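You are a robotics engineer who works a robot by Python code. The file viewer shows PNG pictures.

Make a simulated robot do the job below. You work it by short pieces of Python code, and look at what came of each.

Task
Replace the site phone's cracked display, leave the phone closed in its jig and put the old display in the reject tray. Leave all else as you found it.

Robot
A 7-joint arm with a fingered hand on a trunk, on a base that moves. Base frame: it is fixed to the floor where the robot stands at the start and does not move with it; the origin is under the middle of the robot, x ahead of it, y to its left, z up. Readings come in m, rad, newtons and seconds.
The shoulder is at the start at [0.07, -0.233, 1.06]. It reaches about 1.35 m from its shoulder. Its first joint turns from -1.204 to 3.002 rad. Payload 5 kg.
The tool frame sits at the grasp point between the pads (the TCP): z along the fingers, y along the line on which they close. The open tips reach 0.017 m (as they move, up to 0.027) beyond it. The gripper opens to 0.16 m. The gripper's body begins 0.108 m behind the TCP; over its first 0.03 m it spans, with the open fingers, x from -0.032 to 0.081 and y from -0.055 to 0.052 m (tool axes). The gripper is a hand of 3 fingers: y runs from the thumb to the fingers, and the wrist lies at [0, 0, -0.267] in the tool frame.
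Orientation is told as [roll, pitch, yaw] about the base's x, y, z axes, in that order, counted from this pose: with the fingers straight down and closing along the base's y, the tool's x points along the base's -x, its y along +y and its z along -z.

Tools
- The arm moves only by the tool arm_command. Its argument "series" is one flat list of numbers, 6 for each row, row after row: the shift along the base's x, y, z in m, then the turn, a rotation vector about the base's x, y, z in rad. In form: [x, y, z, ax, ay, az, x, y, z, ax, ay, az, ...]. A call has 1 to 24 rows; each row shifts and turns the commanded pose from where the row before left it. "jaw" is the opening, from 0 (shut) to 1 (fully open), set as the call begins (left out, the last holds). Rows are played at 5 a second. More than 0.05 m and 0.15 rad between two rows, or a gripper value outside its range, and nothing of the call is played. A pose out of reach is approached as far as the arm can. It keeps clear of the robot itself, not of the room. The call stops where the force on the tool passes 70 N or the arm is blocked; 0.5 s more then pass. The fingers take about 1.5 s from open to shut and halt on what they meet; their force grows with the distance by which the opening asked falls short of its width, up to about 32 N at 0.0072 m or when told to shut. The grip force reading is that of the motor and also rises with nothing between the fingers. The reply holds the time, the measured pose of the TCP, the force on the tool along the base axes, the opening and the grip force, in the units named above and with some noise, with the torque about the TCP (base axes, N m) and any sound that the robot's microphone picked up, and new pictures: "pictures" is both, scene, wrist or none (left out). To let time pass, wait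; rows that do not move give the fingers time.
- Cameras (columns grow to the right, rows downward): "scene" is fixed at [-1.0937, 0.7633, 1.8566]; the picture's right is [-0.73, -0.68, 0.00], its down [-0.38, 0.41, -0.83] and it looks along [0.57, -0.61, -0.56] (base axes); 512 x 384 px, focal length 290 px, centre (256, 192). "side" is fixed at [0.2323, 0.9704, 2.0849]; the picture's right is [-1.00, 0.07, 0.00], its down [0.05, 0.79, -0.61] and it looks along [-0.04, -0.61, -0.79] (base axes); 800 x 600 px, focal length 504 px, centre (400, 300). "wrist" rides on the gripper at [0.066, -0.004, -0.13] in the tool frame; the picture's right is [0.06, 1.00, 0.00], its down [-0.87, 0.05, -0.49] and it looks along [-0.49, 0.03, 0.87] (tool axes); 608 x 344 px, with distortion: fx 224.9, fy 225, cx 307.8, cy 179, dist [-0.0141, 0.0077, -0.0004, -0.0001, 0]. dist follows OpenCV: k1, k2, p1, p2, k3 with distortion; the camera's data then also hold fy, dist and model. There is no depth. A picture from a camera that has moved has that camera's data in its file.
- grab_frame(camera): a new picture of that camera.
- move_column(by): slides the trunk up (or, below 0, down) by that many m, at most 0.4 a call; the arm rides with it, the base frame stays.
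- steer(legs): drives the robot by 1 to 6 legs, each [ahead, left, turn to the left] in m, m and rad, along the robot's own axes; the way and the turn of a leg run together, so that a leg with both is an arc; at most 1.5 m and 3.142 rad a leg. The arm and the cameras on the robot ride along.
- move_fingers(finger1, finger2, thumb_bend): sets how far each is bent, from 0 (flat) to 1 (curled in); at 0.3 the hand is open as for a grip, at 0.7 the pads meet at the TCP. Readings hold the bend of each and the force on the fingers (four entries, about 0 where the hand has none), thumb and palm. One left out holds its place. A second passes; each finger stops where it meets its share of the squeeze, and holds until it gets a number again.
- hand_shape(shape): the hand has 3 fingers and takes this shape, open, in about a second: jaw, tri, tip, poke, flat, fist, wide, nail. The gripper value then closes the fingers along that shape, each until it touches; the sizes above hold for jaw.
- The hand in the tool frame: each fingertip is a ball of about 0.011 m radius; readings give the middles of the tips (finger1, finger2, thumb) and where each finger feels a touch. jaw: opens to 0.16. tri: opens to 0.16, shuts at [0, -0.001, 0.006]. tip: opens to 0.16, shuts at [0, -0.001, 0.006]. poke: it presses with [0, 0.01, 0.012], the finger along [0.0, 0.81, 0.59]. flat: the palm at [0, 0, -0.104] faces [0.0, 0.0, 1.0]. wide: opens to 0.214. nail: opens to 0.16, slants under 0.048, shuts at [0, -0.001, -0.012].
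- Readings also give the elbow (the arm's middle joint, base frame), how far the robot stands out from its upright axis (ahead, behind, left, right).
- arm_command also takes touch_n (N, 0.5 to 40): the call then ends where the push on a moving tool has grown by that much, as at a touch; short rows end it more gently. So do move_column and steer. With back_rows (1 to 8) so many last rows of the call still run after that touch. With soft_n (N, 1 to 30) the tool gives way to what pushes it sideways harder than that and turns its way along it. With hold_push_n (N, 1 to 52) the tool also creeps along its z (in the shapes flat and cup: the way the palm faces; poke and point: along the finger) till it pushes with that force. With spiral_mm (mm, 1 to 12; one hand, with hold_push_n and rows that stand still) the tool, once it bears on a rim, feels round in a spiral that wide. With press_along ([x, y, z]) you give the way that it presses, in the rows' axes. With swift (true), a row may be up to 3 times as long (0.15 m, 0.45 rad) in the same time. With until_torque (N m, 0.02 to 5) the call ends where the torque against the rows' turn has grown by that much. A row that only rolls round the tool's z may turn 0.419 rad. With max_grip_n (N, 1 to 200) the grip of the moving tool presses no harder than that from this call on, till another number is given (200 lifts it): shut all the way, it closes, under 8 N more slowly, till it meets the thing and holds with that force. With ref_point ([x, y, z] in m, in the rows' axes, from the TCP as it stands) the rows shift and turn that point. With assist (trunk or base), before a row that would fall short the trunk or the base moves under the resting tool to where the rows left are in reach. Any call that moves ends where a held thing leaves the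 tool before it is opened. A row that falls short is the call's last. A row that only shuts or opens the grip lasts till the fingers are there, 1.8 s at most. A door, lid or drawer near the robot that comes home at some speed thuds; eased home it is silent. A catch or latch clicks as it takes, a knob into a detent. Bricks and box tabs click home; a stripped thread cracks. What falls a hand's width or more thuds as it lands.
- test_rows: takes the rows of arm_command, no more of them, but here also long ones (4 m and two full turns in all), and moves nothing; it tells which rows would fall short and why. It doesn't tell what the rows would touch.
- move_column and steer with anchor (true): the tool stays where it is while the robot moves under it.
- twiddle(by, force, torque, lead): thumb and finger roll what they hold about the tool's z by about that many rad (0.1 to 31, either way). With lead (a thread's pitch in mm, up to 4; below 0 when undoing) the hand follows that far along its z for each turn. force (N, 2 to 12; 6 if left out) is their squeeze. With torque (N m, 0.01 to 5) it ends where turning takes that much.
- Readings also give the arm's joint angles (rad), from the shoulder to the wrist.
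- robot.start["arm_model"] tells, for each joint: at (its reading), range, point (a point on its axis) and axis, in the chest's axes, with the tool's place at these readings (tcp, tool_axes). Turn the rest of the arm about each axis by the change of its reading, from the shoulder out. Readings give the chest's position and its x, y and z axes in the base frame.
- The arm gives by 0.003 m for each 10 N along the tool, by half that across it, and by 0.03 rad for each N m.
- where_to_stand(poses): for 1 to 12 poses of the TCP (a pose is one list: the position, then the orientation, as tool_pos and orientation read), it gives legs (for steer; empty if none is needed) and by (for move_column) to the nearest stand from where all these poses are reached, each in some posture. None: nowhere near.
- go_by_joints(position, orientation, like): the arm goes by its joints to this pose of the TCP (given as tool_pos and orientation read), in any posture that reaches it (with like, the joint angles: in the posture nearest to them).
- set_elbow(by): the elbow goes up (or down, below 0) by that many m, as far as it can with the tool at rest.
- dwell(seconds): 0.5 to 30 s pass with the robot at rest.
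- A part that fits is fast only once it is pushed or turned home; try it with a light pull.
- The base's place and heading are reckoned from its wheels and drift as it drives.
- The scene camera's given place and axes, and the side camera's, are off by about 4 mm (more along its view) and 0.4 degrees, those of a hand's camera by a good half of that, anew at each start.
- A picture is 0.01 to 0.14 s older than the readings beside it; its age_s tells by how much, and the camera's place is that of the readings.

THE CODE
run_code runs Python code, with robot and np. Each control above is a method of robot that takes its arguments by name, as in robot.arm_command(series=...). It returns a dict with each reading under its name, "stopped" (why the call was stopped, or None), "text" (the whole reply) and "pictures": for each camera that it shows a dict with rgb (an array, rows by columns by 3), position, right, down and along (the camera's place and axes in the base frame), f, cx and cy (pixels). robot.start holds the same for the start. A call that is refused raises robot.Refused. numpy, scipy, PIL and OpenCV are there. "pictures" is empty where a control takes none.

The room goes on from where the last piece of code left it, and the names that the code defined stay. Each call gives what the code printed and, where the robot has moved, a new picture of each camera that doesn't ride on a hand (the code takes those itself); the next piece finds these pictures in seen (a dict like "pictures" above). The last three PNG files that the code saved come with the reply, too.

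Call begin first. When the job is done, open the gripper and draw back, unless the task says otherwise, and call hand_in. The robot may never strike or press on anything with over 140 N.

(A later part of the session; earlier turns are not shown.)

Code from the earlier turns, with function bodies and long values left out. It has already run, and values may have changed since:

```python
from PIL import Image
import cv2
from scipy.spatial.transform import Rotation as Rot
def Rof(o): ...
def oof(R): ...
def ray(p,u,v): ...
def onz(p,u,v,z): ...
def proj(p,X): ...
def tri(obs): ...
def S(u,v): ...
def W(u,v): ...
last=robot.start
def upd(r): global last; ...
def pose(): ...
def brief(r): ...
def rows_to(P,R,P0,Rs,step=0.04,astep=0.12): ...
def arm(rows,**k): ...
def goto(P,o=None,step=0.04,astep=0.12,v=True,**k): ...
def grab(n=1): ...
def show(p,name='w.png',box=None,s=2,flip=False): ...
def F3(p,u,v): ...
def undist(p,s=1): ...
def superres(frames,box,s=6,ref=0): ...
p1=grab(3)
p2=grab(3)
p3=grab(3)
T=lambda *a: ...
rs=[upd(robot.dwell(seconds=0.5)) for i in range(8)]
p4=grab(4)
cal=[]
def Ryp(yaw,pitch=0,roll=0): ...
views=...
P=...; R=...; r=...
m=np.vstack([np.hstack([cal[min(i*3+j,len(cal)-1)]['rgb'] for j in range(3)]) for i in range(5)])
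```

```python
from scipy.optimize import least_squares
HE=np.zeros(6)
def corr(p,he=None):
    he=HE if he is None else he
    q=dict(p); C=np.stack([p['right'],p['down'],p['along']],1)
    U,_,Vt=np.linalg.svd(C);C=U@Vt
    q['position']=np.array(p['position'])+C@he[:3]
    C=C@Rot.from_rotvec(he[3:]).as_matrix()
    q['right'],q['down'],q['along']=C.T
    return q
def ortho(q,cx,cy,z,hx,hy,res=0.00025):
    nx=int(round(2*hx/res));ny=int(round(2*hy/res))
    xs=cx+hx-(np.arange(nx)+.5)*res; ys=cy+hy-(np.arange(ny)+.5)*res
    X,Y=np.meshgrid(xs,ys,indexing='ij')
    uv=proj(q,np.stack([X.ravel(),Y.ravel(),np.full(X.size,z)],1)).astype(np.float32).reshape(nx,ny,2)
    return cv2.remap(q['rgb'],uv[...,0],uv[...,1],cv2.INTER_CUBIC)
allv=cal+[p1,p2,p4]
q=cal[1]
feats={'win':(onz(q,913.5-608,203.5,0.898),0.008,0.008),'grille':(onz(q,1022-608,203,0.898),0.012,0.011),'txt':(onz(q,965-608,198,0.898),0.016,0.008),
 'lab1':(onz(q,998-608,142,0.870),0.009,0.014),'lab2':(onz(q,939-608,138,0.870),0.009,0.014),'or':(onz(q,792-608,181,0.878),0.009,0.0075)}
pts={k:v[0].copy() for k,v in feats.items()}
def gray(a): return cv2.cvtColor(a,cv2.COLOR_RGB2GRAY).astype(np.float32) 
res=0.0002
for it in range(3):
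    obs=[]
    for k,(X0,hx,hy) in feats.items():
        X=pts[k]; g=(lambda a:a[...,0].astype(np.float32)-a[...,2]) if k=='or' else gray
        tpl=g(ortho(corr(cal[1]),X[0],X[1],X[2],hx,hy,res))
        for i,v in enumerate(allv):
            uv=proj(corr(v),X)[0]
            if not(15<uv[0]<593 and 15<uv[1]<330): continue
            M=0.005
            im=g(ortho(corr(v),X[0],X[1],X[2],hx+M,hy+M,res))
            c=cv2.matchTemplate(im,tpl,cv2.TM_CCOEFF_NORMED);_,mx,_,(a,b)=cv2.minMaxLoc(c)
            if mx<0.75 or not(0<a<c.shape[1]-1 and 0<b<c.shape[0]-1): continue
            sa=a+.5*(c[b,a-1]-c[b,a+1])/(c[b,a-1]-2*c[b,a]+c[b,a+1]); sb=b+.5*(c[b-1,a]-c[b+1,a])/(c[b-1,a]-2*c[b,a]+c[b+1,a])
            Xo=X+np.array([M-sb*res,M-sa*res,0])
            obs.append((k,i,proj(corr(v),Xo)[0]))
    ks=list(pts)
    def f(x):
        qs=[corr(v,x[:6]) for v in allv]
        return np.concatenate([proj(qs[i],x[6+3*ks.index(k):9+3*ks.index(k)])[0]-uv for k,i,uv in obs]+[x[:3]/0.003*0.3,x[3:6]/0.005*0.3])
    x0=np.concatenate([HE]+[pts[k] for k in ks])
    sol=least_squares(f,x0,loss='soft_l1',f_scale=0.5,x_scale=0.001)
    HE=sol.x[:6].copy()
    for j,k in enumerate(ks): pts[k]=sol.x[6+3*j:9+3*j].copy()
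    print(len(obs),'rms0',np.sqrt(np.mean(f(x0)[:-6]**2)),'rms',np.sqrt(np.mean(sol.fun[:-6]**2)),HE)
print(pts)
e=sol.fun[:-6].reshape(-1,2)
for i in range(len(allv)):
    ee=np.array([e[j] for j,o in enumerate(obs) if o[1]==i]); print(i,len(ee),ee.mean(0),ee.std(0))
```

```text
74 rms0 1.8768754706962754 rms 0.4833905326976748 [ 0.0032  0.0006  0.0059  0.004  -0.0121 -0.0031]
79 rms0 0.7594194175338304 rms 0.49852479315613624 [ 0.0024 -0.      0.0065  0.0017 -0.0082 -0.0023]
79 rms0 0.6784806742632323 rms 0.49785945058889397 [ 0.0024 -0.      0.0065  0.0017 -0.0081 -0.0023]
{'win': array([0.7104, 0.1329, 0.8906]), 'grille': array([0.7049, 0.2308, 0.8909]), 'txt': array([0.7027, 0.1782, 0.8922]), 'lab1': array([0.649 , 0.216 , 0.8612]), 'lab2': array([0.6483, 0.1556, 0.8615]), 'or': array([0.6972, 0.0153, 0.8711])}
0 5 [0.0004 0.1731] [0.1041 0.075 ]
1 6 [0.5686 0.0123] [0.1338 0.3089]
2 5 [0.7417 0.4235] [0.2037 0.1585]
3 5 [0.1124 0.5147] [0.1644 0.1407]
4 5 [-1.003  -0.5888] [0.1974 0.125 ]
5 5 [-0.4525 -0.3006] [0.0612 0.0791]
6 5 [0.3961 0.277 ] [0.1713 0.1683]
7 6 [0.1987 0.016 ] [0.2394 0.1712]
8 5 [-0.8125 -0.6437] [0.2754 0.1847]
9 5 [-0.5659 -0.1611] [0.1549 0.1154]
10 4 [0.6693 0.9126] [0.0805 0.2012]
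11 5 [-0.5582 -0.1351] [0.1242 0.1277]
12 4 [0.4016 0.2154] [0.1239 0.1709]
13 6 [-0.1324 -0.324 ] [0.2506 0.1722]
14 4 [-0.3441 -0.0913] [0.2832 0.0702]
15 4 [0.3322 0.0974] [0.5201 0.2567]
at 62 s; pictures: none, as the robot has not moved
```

```python
from PIL import ImageDraw
n=len(allv);nk=len(ks)
def corr2(v,he,d):
    q=corr(v,he); tp=np.array(v['position'])+0.145*np.array(v['along'])
    Rr=Rot.from_rotvec(d[3:]).as_matrix()
    q['position']=tp+Rr@(q['position']-tp)+d[:3]
    for k in('right','down','along'): q[k]=Rr@q[k]
    return q
def f(x):
    D=x[6+3*nk:].reshape(n,6)
    qs=[corr2(v,x[:6],D[i]) for i,v in enumerate(allv)]
    return np.concatenate([(proj(qs[i],x[6+3*ks.index(k):9+3*ks.index(k)])[0]-uv)/0.12 for k,i,uv in obs]+[x[:3]/np.array([.0025,.0025,.005]),x[3:6]/0.005,(D[:,:3]/0.0004).ravel(),(D[:,3:]/0.002).ravel()])
x0=np.concatenate([HE]+[pts[k] for k in ks]+[np.zeros(6*n)])
sol=least_squares(f,x0,x_scale=0.001,loss='soft_l1',f_scale=2)
cov=np.linalg.inv(sol.jac.T@sol.jac)
print(sol.x[:6],np.sqrt(np.diag(cov))[:9],np.sqrt(np.mean(sol.fun[:2*len(obs)]**2)))
HE=sol.x[:6].copy()
for j,k in enumerate(ks): pts[k]=sol.x[6+3*j:9+3*j].copy()
print(pts);D=sol.x[6+3*nk:].reshape(n,6);print(D.std(0))
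def grid(a,cx,cy,hx,hy,res,step=0.01,name=None,gain=1.3):
    im=Image.fromarray(np.clip(a.astype(float)*gain,0,255).astype(np.uint8));d=ImageDraw.Draw(im,'RGBA')
    for x in np.arange(np.ceil((cx-hx)/step),np.floor((cx+hx)/step)+1)*step:
        v=(cx+hx-x)/res-.5;d.line([(0,v),(im.width,v)],fill=(0,255,255,70));d.text((2,v),'%.3f'%x,fill=(255,255,255,255))
    for y in np.arange(np.ceil((cy-hy)/step),np.floor((cy+hy)/step)+1)*step:
        u=(cy+hy-y)/res-.5;d.line([(u,0),(u,im.height)],fill=(0,255,255,70));d.text((u+2,2),'%.3f'%y,fill=(255,255,255,255))
    if name: im.save(name)
    return im
qs=[corr2(v,HE,D[i]) for i,v in enumerate(allv)]
a=np.mean([ortho(qs[i],0.70,0.185,pts['txt'][2],0.05,0.09,0.0001) for i in range(13)],0)
grid(a,0.70,0.185,0.05,0.09,0.0001,name='a.png')
```

```text
[ 0.0013 -0.0008  0.0067 -0.002  -0.0036 -0.0018] [0.0003 0.0003 0.0005 0.0011 0.0012 0.0016 0.0002 0.0002 0.0004] 0.3633329349604066
{'win': array([0.7104, 0.1329, 0.8907]), 'grille': array([0.7049, 0.2307, 0.891 ]), 'txt': array([0.7028, 0.1785, 0.8911]), 'lab1': array([0.649 , 0.2158, 0.8616]), 'lab2': array([0.6484, 0.1556, 0.8617]), 'or': array([0.6974, 0.0159, 0.8714])}
[0.0005 0.0003 0.0004 0.0007 0.0008 0.001 ]
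at 62 s; pictures: a.png
```

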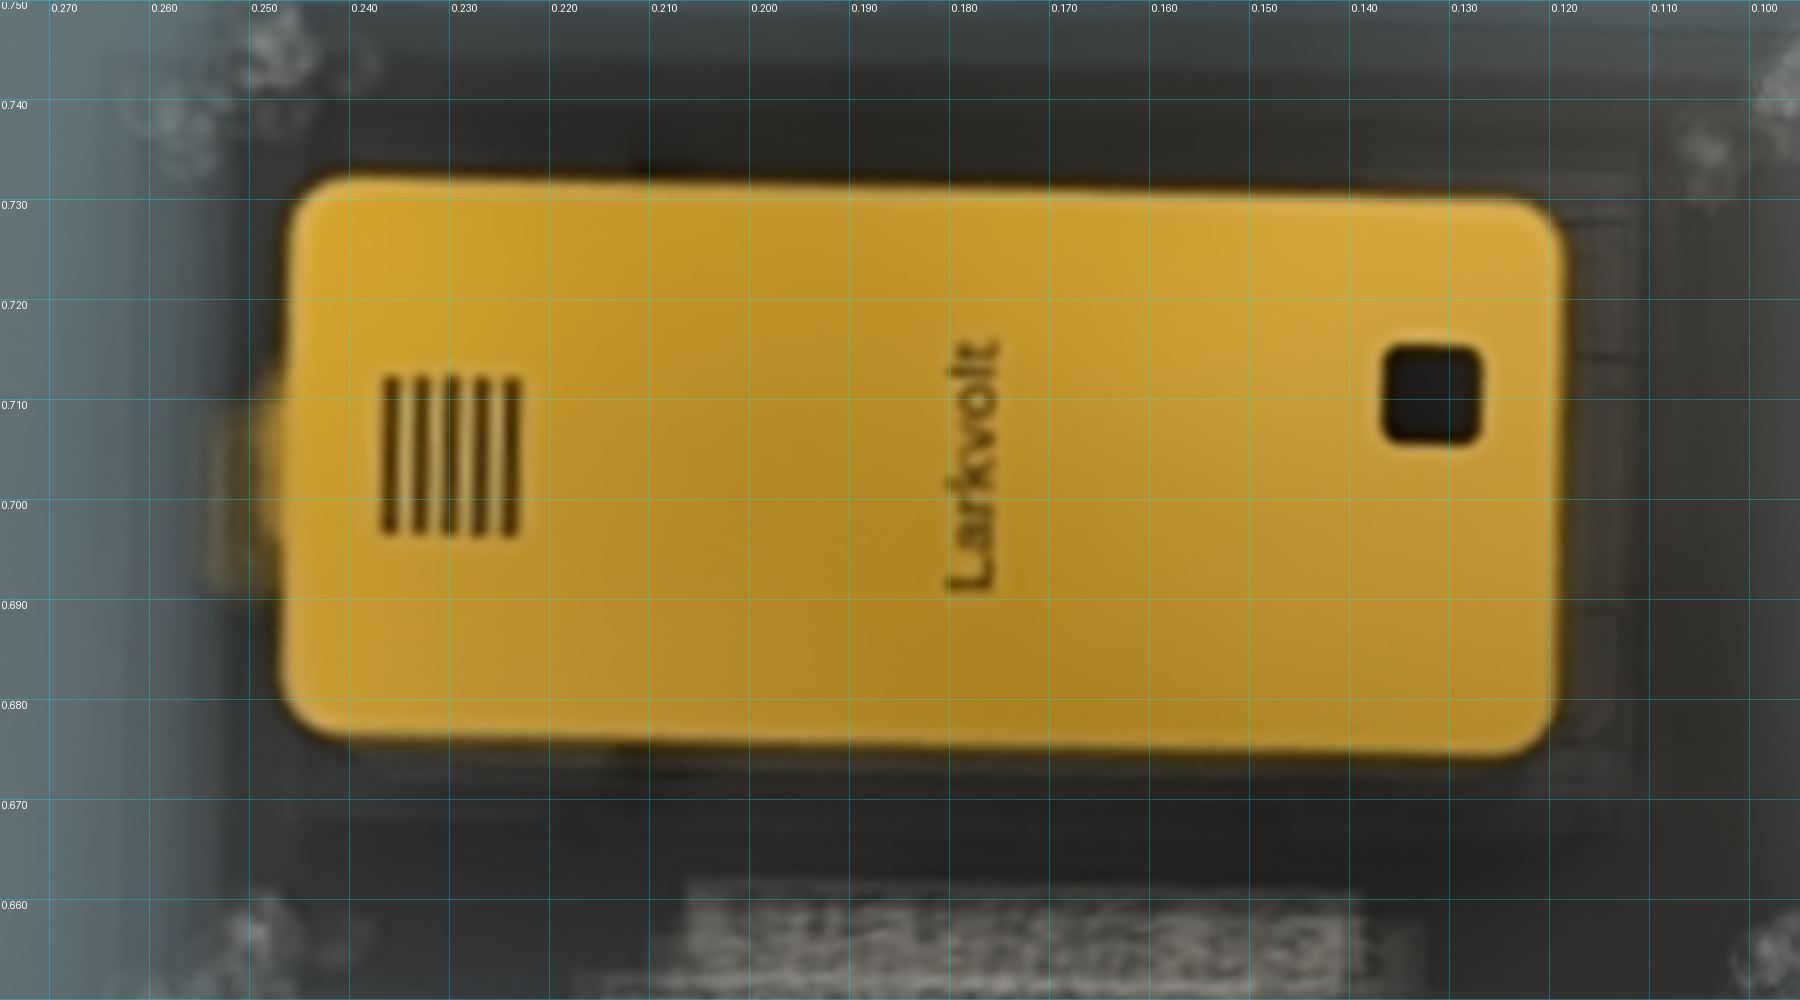

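```python
def onplane(q,u,v,n,X0):
    o,d=ray(q,u,v);n=np.array(n,float);return o+d*((np.array(X0)-o)@n)/(d@n)
q=qs[-1]
def B7(u,v): return (430-u/7-.5,200-v/7-.5)
for v in (728,795,875,925): print(v,onplane(q,*B7(820,v),[1,-0.0174,0],[0.6753,0.1826,0]))
for u,v in((200,848),(200,915),(200,965)): print(v,onplane(q,*B7(u,v),[1,-0.0174,0],[0.6685,0.1826,0]))
PY=-0.0174; YG=np.pi/2+PY
goto([0.7033,0.1826,0.96],[0,0,YG])
ims=[]
for sh in ('nail','tip','jaw'):
    upd(robot.hand_shape(shape=sh))
    for j in (0.45,0.35,0.28,0.22):
        r=arm([[0]*6]*4,jaw=j)
        print(sh,j,r['opening'],r['fingertips'],r['bend'])
        if j in(0.45,0.22): ims.append(grab()['rgb'])
Image.fromarray(np.vstack([np.hstack(ims[2*i:2*i+2]) for i in range(3)])).resize((1824,1548),Image.LANCZOS).save('a.png')
```

```text
728 [0.6753 0.1821 0.8907]
795 [0.6753 0.1818 0.8837]
875 [0.6753 0.1815 0.875 ]
925 [0.6753 0.1813 0.8694]
848 [0.6694 0.2351 0.8791]
915 [0.6694 0.2358 0.8719]
965 [0.6694 0.2362 0.8663]
t 62.3 pos [0.7039, 0.1836, 0.961] ori [-0.003, -0.004, 1.555] F [-0.3, -0.2, 0.8] M [0.0, -0.01, 0.0] open 0.214 gf 0.0 stop None
nail 0.45 0.0725 [[0.0152, 0.0456, 0.0062], [-0.0147, 0.0455, 0.0059], [0.0002, -0.0484, 0.0056]] [0.52, 0.52, 0.52]
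nail 0.35 0.0549 [[0.0148, 0.0376, -0.0056], [-0.0147, 0.0376, -0.0057], [-0.0002, -0.0391, -0.0068]] [0.59, 0.59, 0.45]
nail 0.28 0.0472 [[0.0151, 0.0325, -0.0117], [-0.015, 0.0329, -0.0119], [-0.0002, -0.0333, -0.0123]] [0.63, 0.63, 0.5]
nail 0.22 0.0339 [[0.0148, 0.0273, -0.0125], [-0.0144, 0.0276, -0.0116], [0.0003, -0.0304, -0.0127]] [0.66, 0.66, 0.51]
tip 0.45 0.0717 [[0.0149, 0.0459, 0.0067], [-0.0147, 0.0473, 0.0073], [0.0003, -0.048, 0.0047]] [0.52, 0.52, 0.52]
tip 0.35 0.056 [[0.0161, 0.0373, 0.0063], [-0.016, 0.0393, 0.0069], [0.0008, -0.0407, 0.005]] [0.56, 0.56, 0.56]
tip 0.28 0.0452 [[0.0148, 0.0318, 0.0062], [-0.0145, 0.032, 0.0061], [0.0001, -0.0342, 0.005]] [0.59, 0.59, 0.59]
tip 0.22 0.034 [[0.0153, 0.0282, 0.0068], [-0.0158, 0.0283, 0.0073], [0.0005, -0.0292, 0.0053]] [0.61, 0.61, 0.61]
jaw 0.45 0.0713 [[0.0145, 0.0455, 0.0052], [-0.0149, 0.0466, 0.0059], [0.0, -0.0481, 0.0059]] [0.52, 0.52, 0.52]
jaw 0.35 0.0567 [[0.0153, 0.0374, 0.006], [-0.0157, 0.0375, 0.0053], [-0.0002, -0.0403, 0.0053]] [0.56, 0.56, 0.56]
jaw 0.28 0.0435 [[0.015, 0.0333, 0.0054], [-0.0143, 0.0324, 0.0072], [0.0001, -0.0345, 0.0046]] [0.59, 0.59, 0.59]
jaw 0.22 0.0355 [[0.015, 0.0277, 0.0059], [-0.0153, 0.0286, 0.0062], [0.0004, -0.0293, 0.0056]] [0.61, 0.61, 0.61]
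at 87 s; pictures: scene, side, a.png
```

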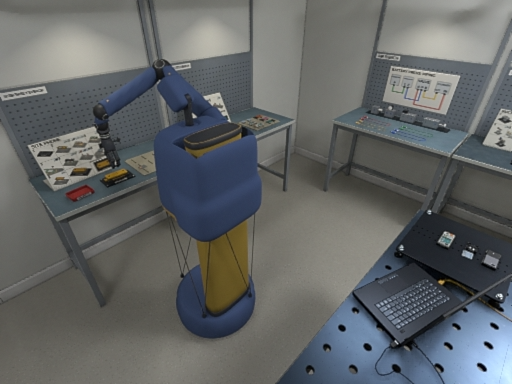

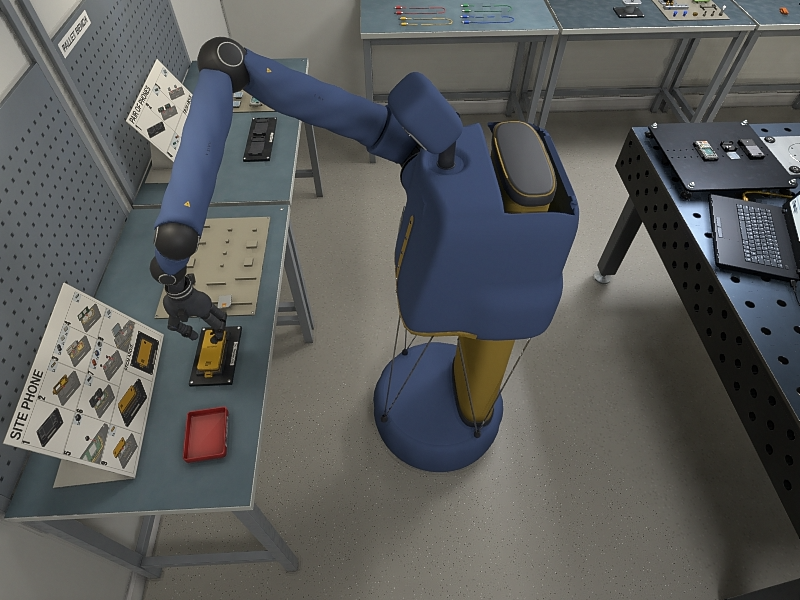

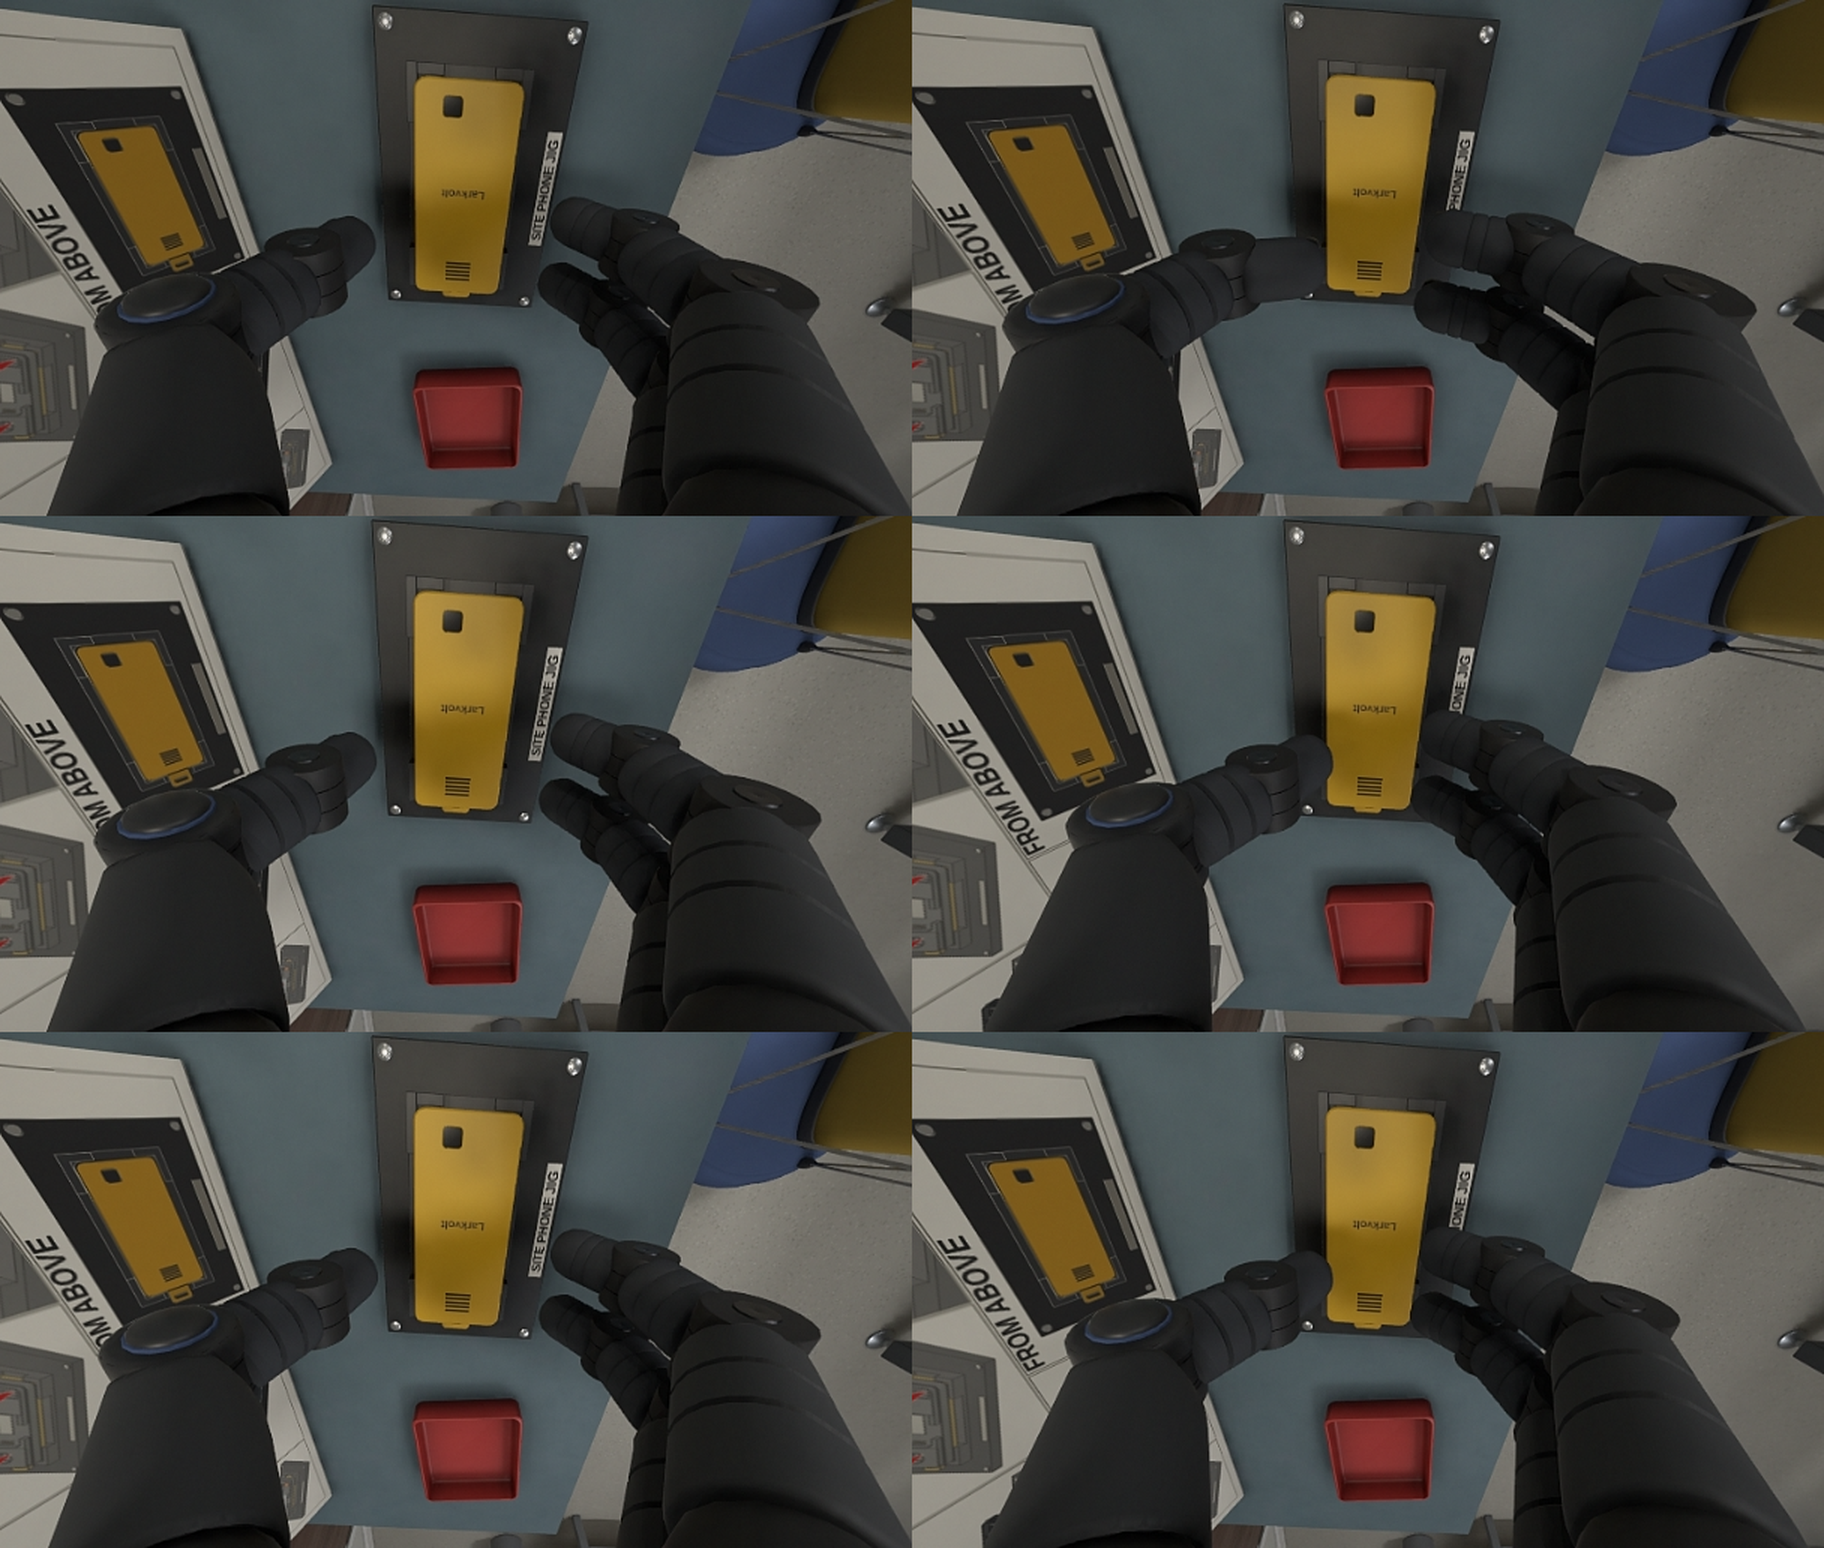

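```python
Z=[0]*6
arm([Z]*3,jaw=0.1)
goto([0.7033,0.1826,0.918],[0,0,YG])
for i in range(16):
    r=arm([[0,0,-0.001,0,0,0],Z,Z],touch_n=2.5)
    print(r['tool_pos'],r.get('mean force'),r['finger forces'],r['stopped'])
    if r['stopped'] or r.get('mean force',[0,0,0])[2]>1.8: break
print(r['text'])
pt=grab(2);show(pt,'a.png',box=(150,60,450,260),s=5)
arm([[0,0,0.015,0,0,0]]);brief(last)
```

```text
t 89.2 pos [0.7034, 0.1837, 0.9171] ori [0.004, 0.0, 1.553] F [0.5, 0.3, 0.0] M [0.0, -0.04, 0.03] open 0.0156 gf 0.0 stop None
[0.7037, 0.1819, 0.9179] [-0.12, -0.05, -0.14] [0.0, 0.1, 0.1, 0.0, 0.0, 0.1] None
[0.7034, 0.1817, 0.9163] [-0.2, 0.19, 0.28] [0.1, 0.0, 0.1, 0.1, 0.1, 0.0] None
[0.7037, 0.1815, 0.9162] [0.07, 0.2, 0.2] [0.1, 0.0, 0.1, 0.0, 0.0, 0.0] None
[0.7041, 0.1834, 0.9142] [-0.2, -0.31, 0.12] [0.0, 0.0, 0.0, 0.0, 0.1, 0.0] None
[0.7043, 0.183, 0.9141] [-0.15, -0.32, 0.16] [0.1, 0.1, 0.0, 0.0, 0.0, 0.0] None
[0.7024, 0.183, 0.9129] [0.38, 0.31, 0.08] [0.1, 0.1, 0.0, 0.0, 0.0, 0.1] None
[0.7027, 0.1829, 0.9125] [-0.38, -0.48, -0.16] [0.0, 0.1, 0.1, 0.0, 0.0, 0.0] None
[0.7027, 0.1815, 0.9088] [-0.26, 0.03, -0.49] [0.0, 0.1, 0.0, 0.0, 0.0, 0.0] None
[0.7033, 0.1825, 0.91] [0.08, -0.29, 0.87] [0.0, 0.5, 0.1, 0.0, 0.6, 0.1] stopped in row 3: the force on the tool changed by as much as was asked; the commanded pose now lies on the row's line, as far along as the tool got
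time_s: 96.6
tool_pos: [0.7033, 0.1825, 0.91]
orientation: [0.004, 0.0, 1.553]
contact_force: [-0.2, 0.5, 1.2]
mean force: [0.08, -0.29, 0.87]
moment: [0.0, 0.0, 0.01]
opening: 0.0165
grasp_force: 0.1
shape: jaw
bend: [0.66, 0.66, 0.66]
finger forces: [0.0, 0.5, 0.1, 0.0, 0.6, 0.1]
fingertips: [[0.0146, 0.0179, 0.0061], [-0.015, 0.0187, 0.0065], [0.0001, -0.0203, 0.0051]]
touch: [-, [-0.0151, 0.0164, 0.0187], [-0.0003, -0.0215, 0.0196]]
joint angles: [2.086, -0.031, -2.122, 1.686, -0.953, 0.449, 0.159]
elbow: [0.5671, -0.1831, 1.4694]
joints allow a turn about the tool's z of: [2.967, -3.316]
trunk travel left (down, up): [-0.602, 0.338]
robot x, y, heading: [0.0037, -0.0009, -0.004]
stands out: [0.779, 0.28, 0.28, 0.313]
chest position: [0.0061, -0.0016, 1.2112]
chest axes: [[1.0, 0.0, -0.0047], [0.0, 1.0, 0.001], [0.0047, -0.001, 1.0]]
stopped in row 3: the force on the tool changed by as much as was asked; the commanded pose now lies on the row's line, as far along as the tool got
t 97.3 pos [0.7029, 0.181, 0.925] ori [0.002, 0.0, 1.553] F [-0.2, 0.2, -0.4] M [0.02, 0.04, 0.02] open 0.0167 gf 0.0 stop None
at 97 s; pictures: scene, side, a.png
```

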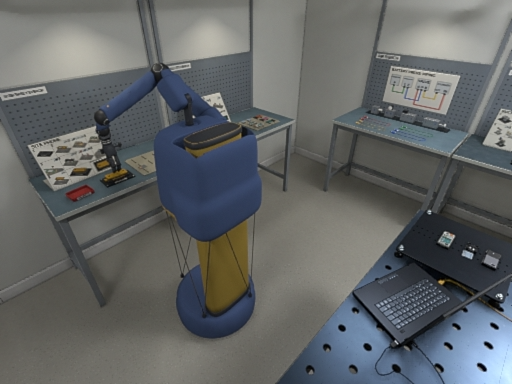

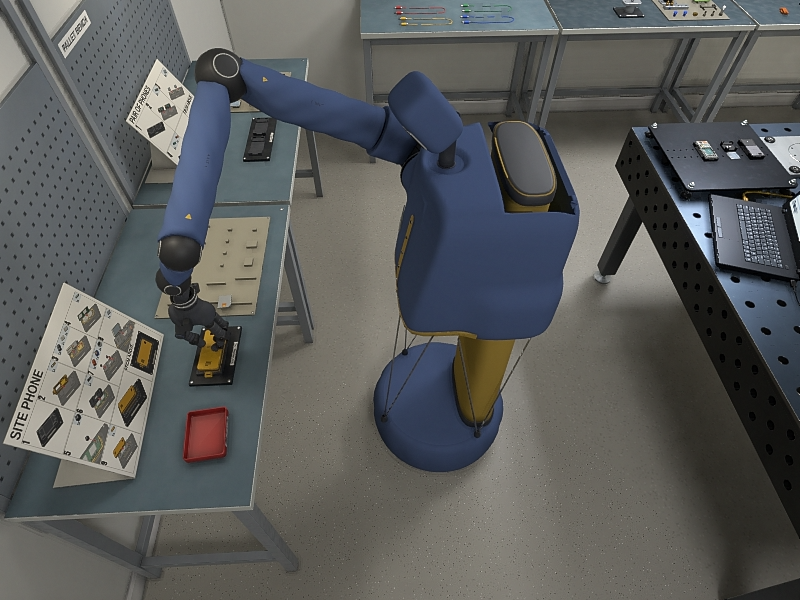

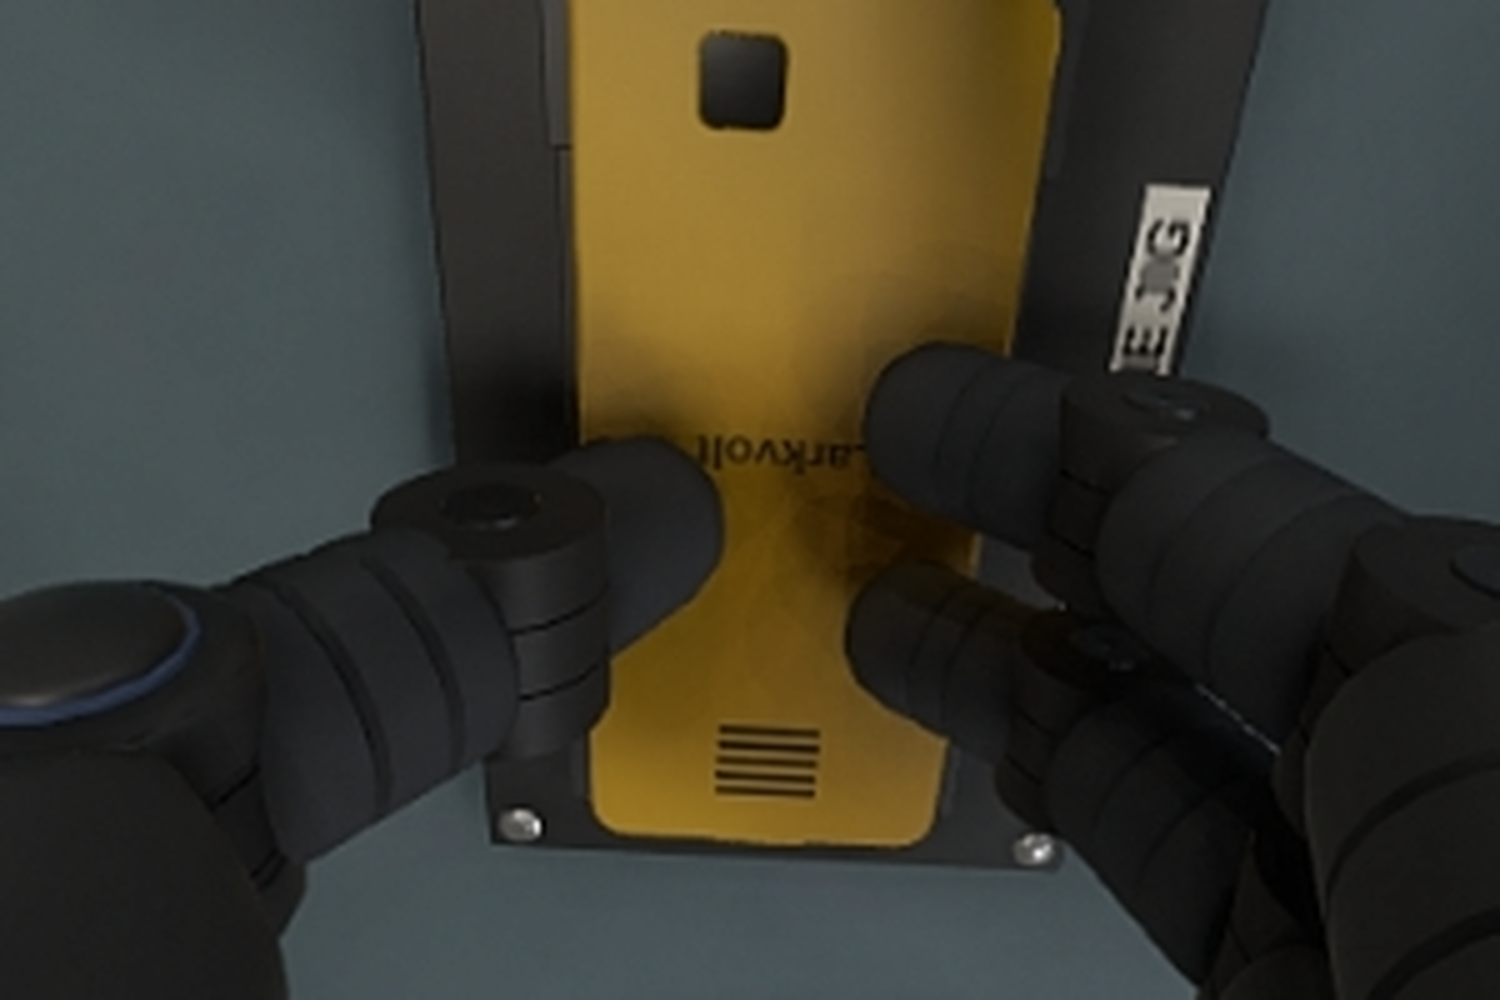

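```python
CP,CR=pose(); NP=1; NR=1; LOG=[]
def arm(rows,free=False,**k):
    global CP,CR,NP,NR
    r=upd(robot.arm_command(series=[float(x) for a in rows for x in a],**k))
    P,R=pose()
    if r['stopped'] or 'hold_push_n' in k or 'soft_n' in k:
        CP,CR=P,R;NP=NR=1
    else:
        moved=False
        for a in rows:
            CP=CP+np.array(a[:3]);CR=Rot.from_rotvec(a[3:]).as_matrix()@CR
            moved|=np.abs(a).sum()>0
        e=P-CP;er=Rot.from_matrix(R@CR.T).as_rotvec()
        if free and moved:
            LOG.append(np.r_[P,e,er])
            NP=min(NP+1,30);NR=min(NR+1,30)
            CP=CP+e/NP;CR=Rot.from_rotvec(er/NR).as_matrix()@CR
    return r
def mv(P=None,o=None,step=0.04,astep=0.12,v=True,free=True,**k):
    P=CP if P is None else np.array(P,float)
    R=CR if o is None else (Rof(o) if np.ndim(o)==1 else o)
    rows=rows_to(P,R,CP,CR,step,astep)+[Z]
    while rows:
        r=arm(rows[:24],free=free,**k); rows=rows[24:]
        if r['stopped']: break
    if v or r['stopped']: brief(r)
    return r
MT=np.array([0.066,-0.004,-0.13])
# nominal camera mount in the tool frame, from the calibration views
Cm=np.mean([v['tR'].T@np.stack([v['right'],v['down'],v['along']],1) for v in cal],0); tm=np.mean([v['tR'].T@(v['position']-v['tp']) for v in cal],0)
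print(Cm,tm)
def look(n=2):
    p=grab(n); p['meas']=corr(p)
    p['position']=CP+CR@tm; p['right'],p['down'],p['along']=(CR@Cm).T
    q=corr(p); q['CP']=CP.copy(); q['CR']=CR.copy(); return q
mv([0.7033,0.1826,0.97],[0,0,YG],jaw=1.0)
mats=[]
for P,pt_ in [((0.70,0.08,0.97),0),((0.70,0.0,0.94),0),((0.70,-0.05,0.94),0.3),((0.80,-0.05,0.96),0.3),((0.83,-0.18,0.96),0.3),((0.83,-0.3,0.96),0.3),((0.70,-0.3,0.96),0.3),((0.68,-0.18,0.96),0.3),((0.68,-0.1,0.96),0)]:
    r=mv(P,Ryp(YG,pt_),v=False)
    if r['stopped']:break
    mats.append(look())
print(np.array(LOG)[:,3:]*1000)
Image.fromarray(np.vstack([np.hstack([mats[i*3+j]['rgb'] for j in range(3)]) for i in range(3)])).save('a.png')
```

```text
[[ 0.062  -0.8691 -0.4907]
 [ 0.9981  0.0539  0.0306]
 [-0.0001 -0.4916  0.8708]] [ 0.0658 -0.004  -0.1291]
t 98.4 pos [0.7028, 0.1841, 0.9682] ori [0.004, 0.0, 1.553] F [0.6, -0.5, 0.3] M [0.01, 0.03, 0.01] open 0.1375 gf 0.1 stop None
[[-0.5     1.5    -1.8     0.0704  3.9994 -0.3963]
 [ 0.1     1.     -0.4     0.0704  3.9994 -0.3963]
 [ 1.      2.2     1.     -0.0684 -3.9994  0.6037]
 [ 0.3    -1.5     1.2     0.     -0.      0.6037]
 [ 1.2    -1.3    -1.      0.0327  1.9104  0.0126]
 [ 1.8     0.8     0.4    -2.9996  0.0483  2.6037]
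 [-0.1    -0.1     0.4    -0.9999  0.0171  0.6037]
 [-1.3    -0.1     0.7    -1.0474 -2.8486  2.4917]
 [ 0.3    -1.     -1.1    -1.0474 -2.8486  2.4917]
 [-1.1     0.6    -0.1    -5.9509  3.0962  2.5947]]
at 110 s; pictures: scene, side, a.png
```

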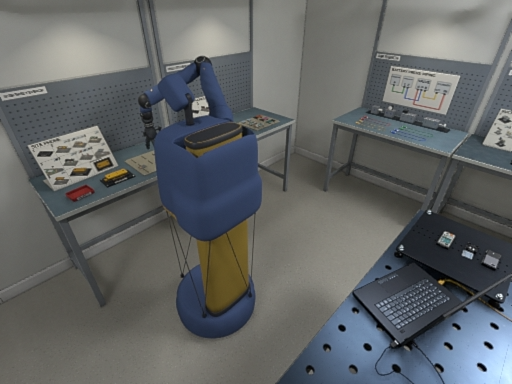

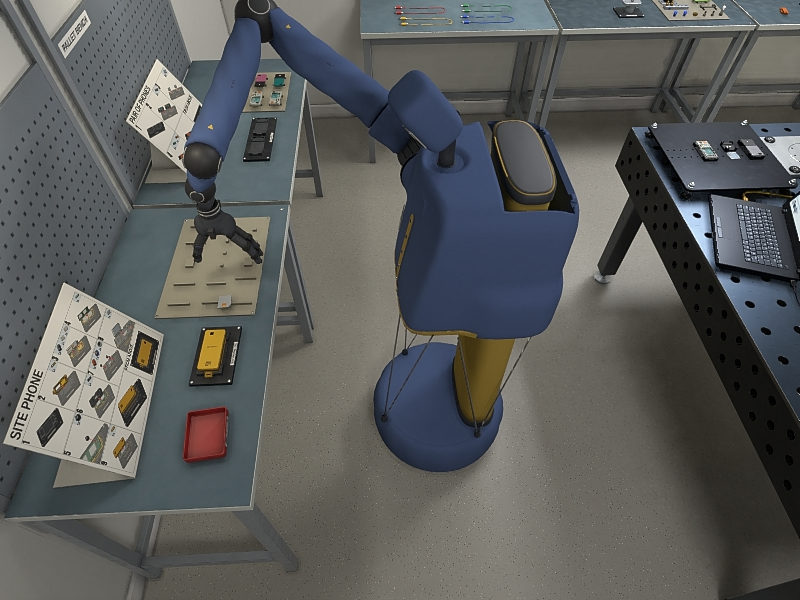

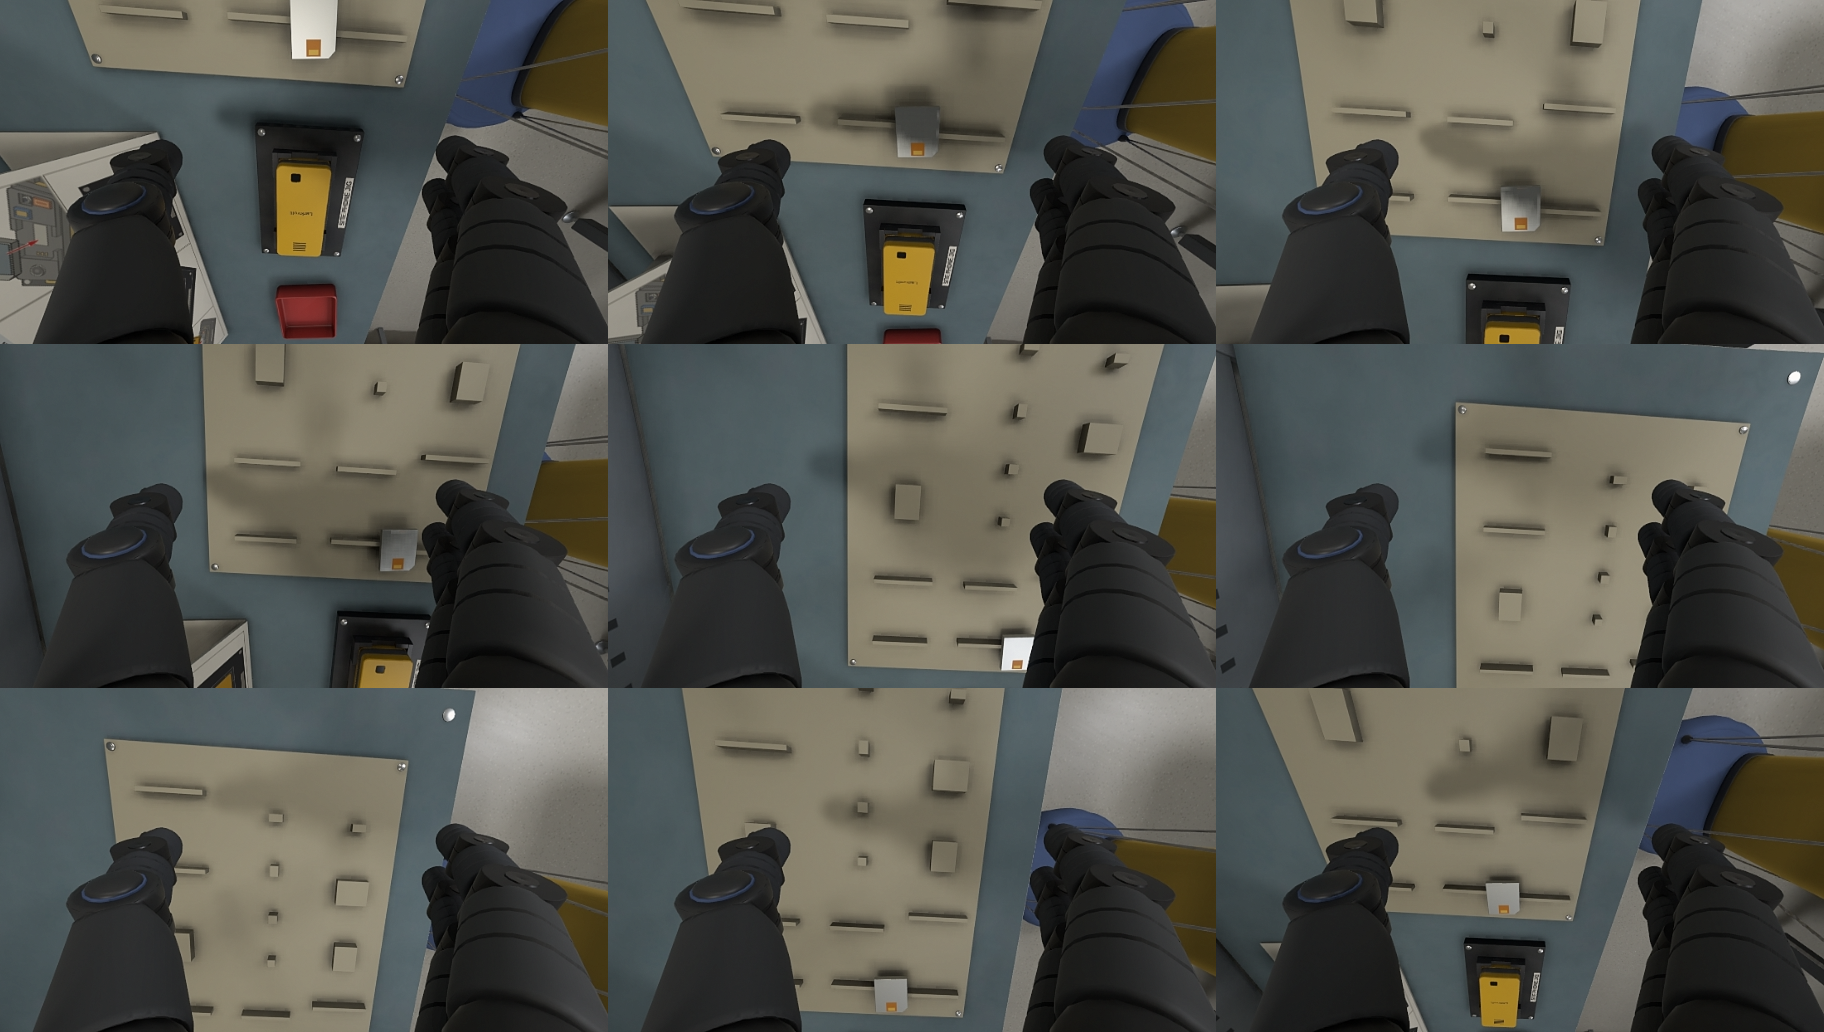

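```python
def U3(u,v): return ((1824-u)/3-.5,(1032-v)/3-.5)
c1,c2,c3=corr(p1),corr(p2),corr(p3)
print('rail',tri([(c2,*U3(1072,635)),(c3,*U3(686,528))]),tri([(c2,*U3(1069,812)),(c3,*U3(670,673))]))
print('block',tri([(c2,*U3(1215,697)),(c3,*U3(797,582))]),tri([(c2,*U3(1210,254)),(c3,*U3(842,183))]))
print('mat corner',tri([(c1,*U3(1355,925)),(c2,*U3(705,811)),(c3,*U3(376,672))]))
grid(ortho(c3,0.755,-0.18,0.865,0.16,0.235,0.00026),0.755,-0.18,0.16,0.235,0.00026,step=0.02,name='a.png')
ims=[np.array(grid(ortho(q,0.70,0.0,0.8714,0.04,0.04,0.00013),0.70,0.0,0.04,0.04,0.00013,gain=1)) for q in(qs[1],qs[4],qs[11],mats[1],mats[2],c1)]
Image.fromarray(np.vstack([np.hstack(ims[:3]),np.hstack(ims[3:])])).save('b.png')
show(p4,'c.png',box=(0,0,170,130),s=8,flip=True)
```

```text
rail (array([ 0.6821, -0.0962,  0.864 ]), [0.0, 0.0]) (array([ 0.6171, -0.0951,  0.8638]), [0.0001, 0.0001])
block (array([ 0.6614, -0.1496,  0.8676]), [0.0004, 0.0004]) (array([ 0.85  , -0.1563,  0.8682]), [0.0002, 0.0002])
mat corner (array([0.6078, 0.0445, 0.8562]), [0.001, 0.0009, 0.0012])
at 110 s; pictures: a.png, b.png, c.png
```

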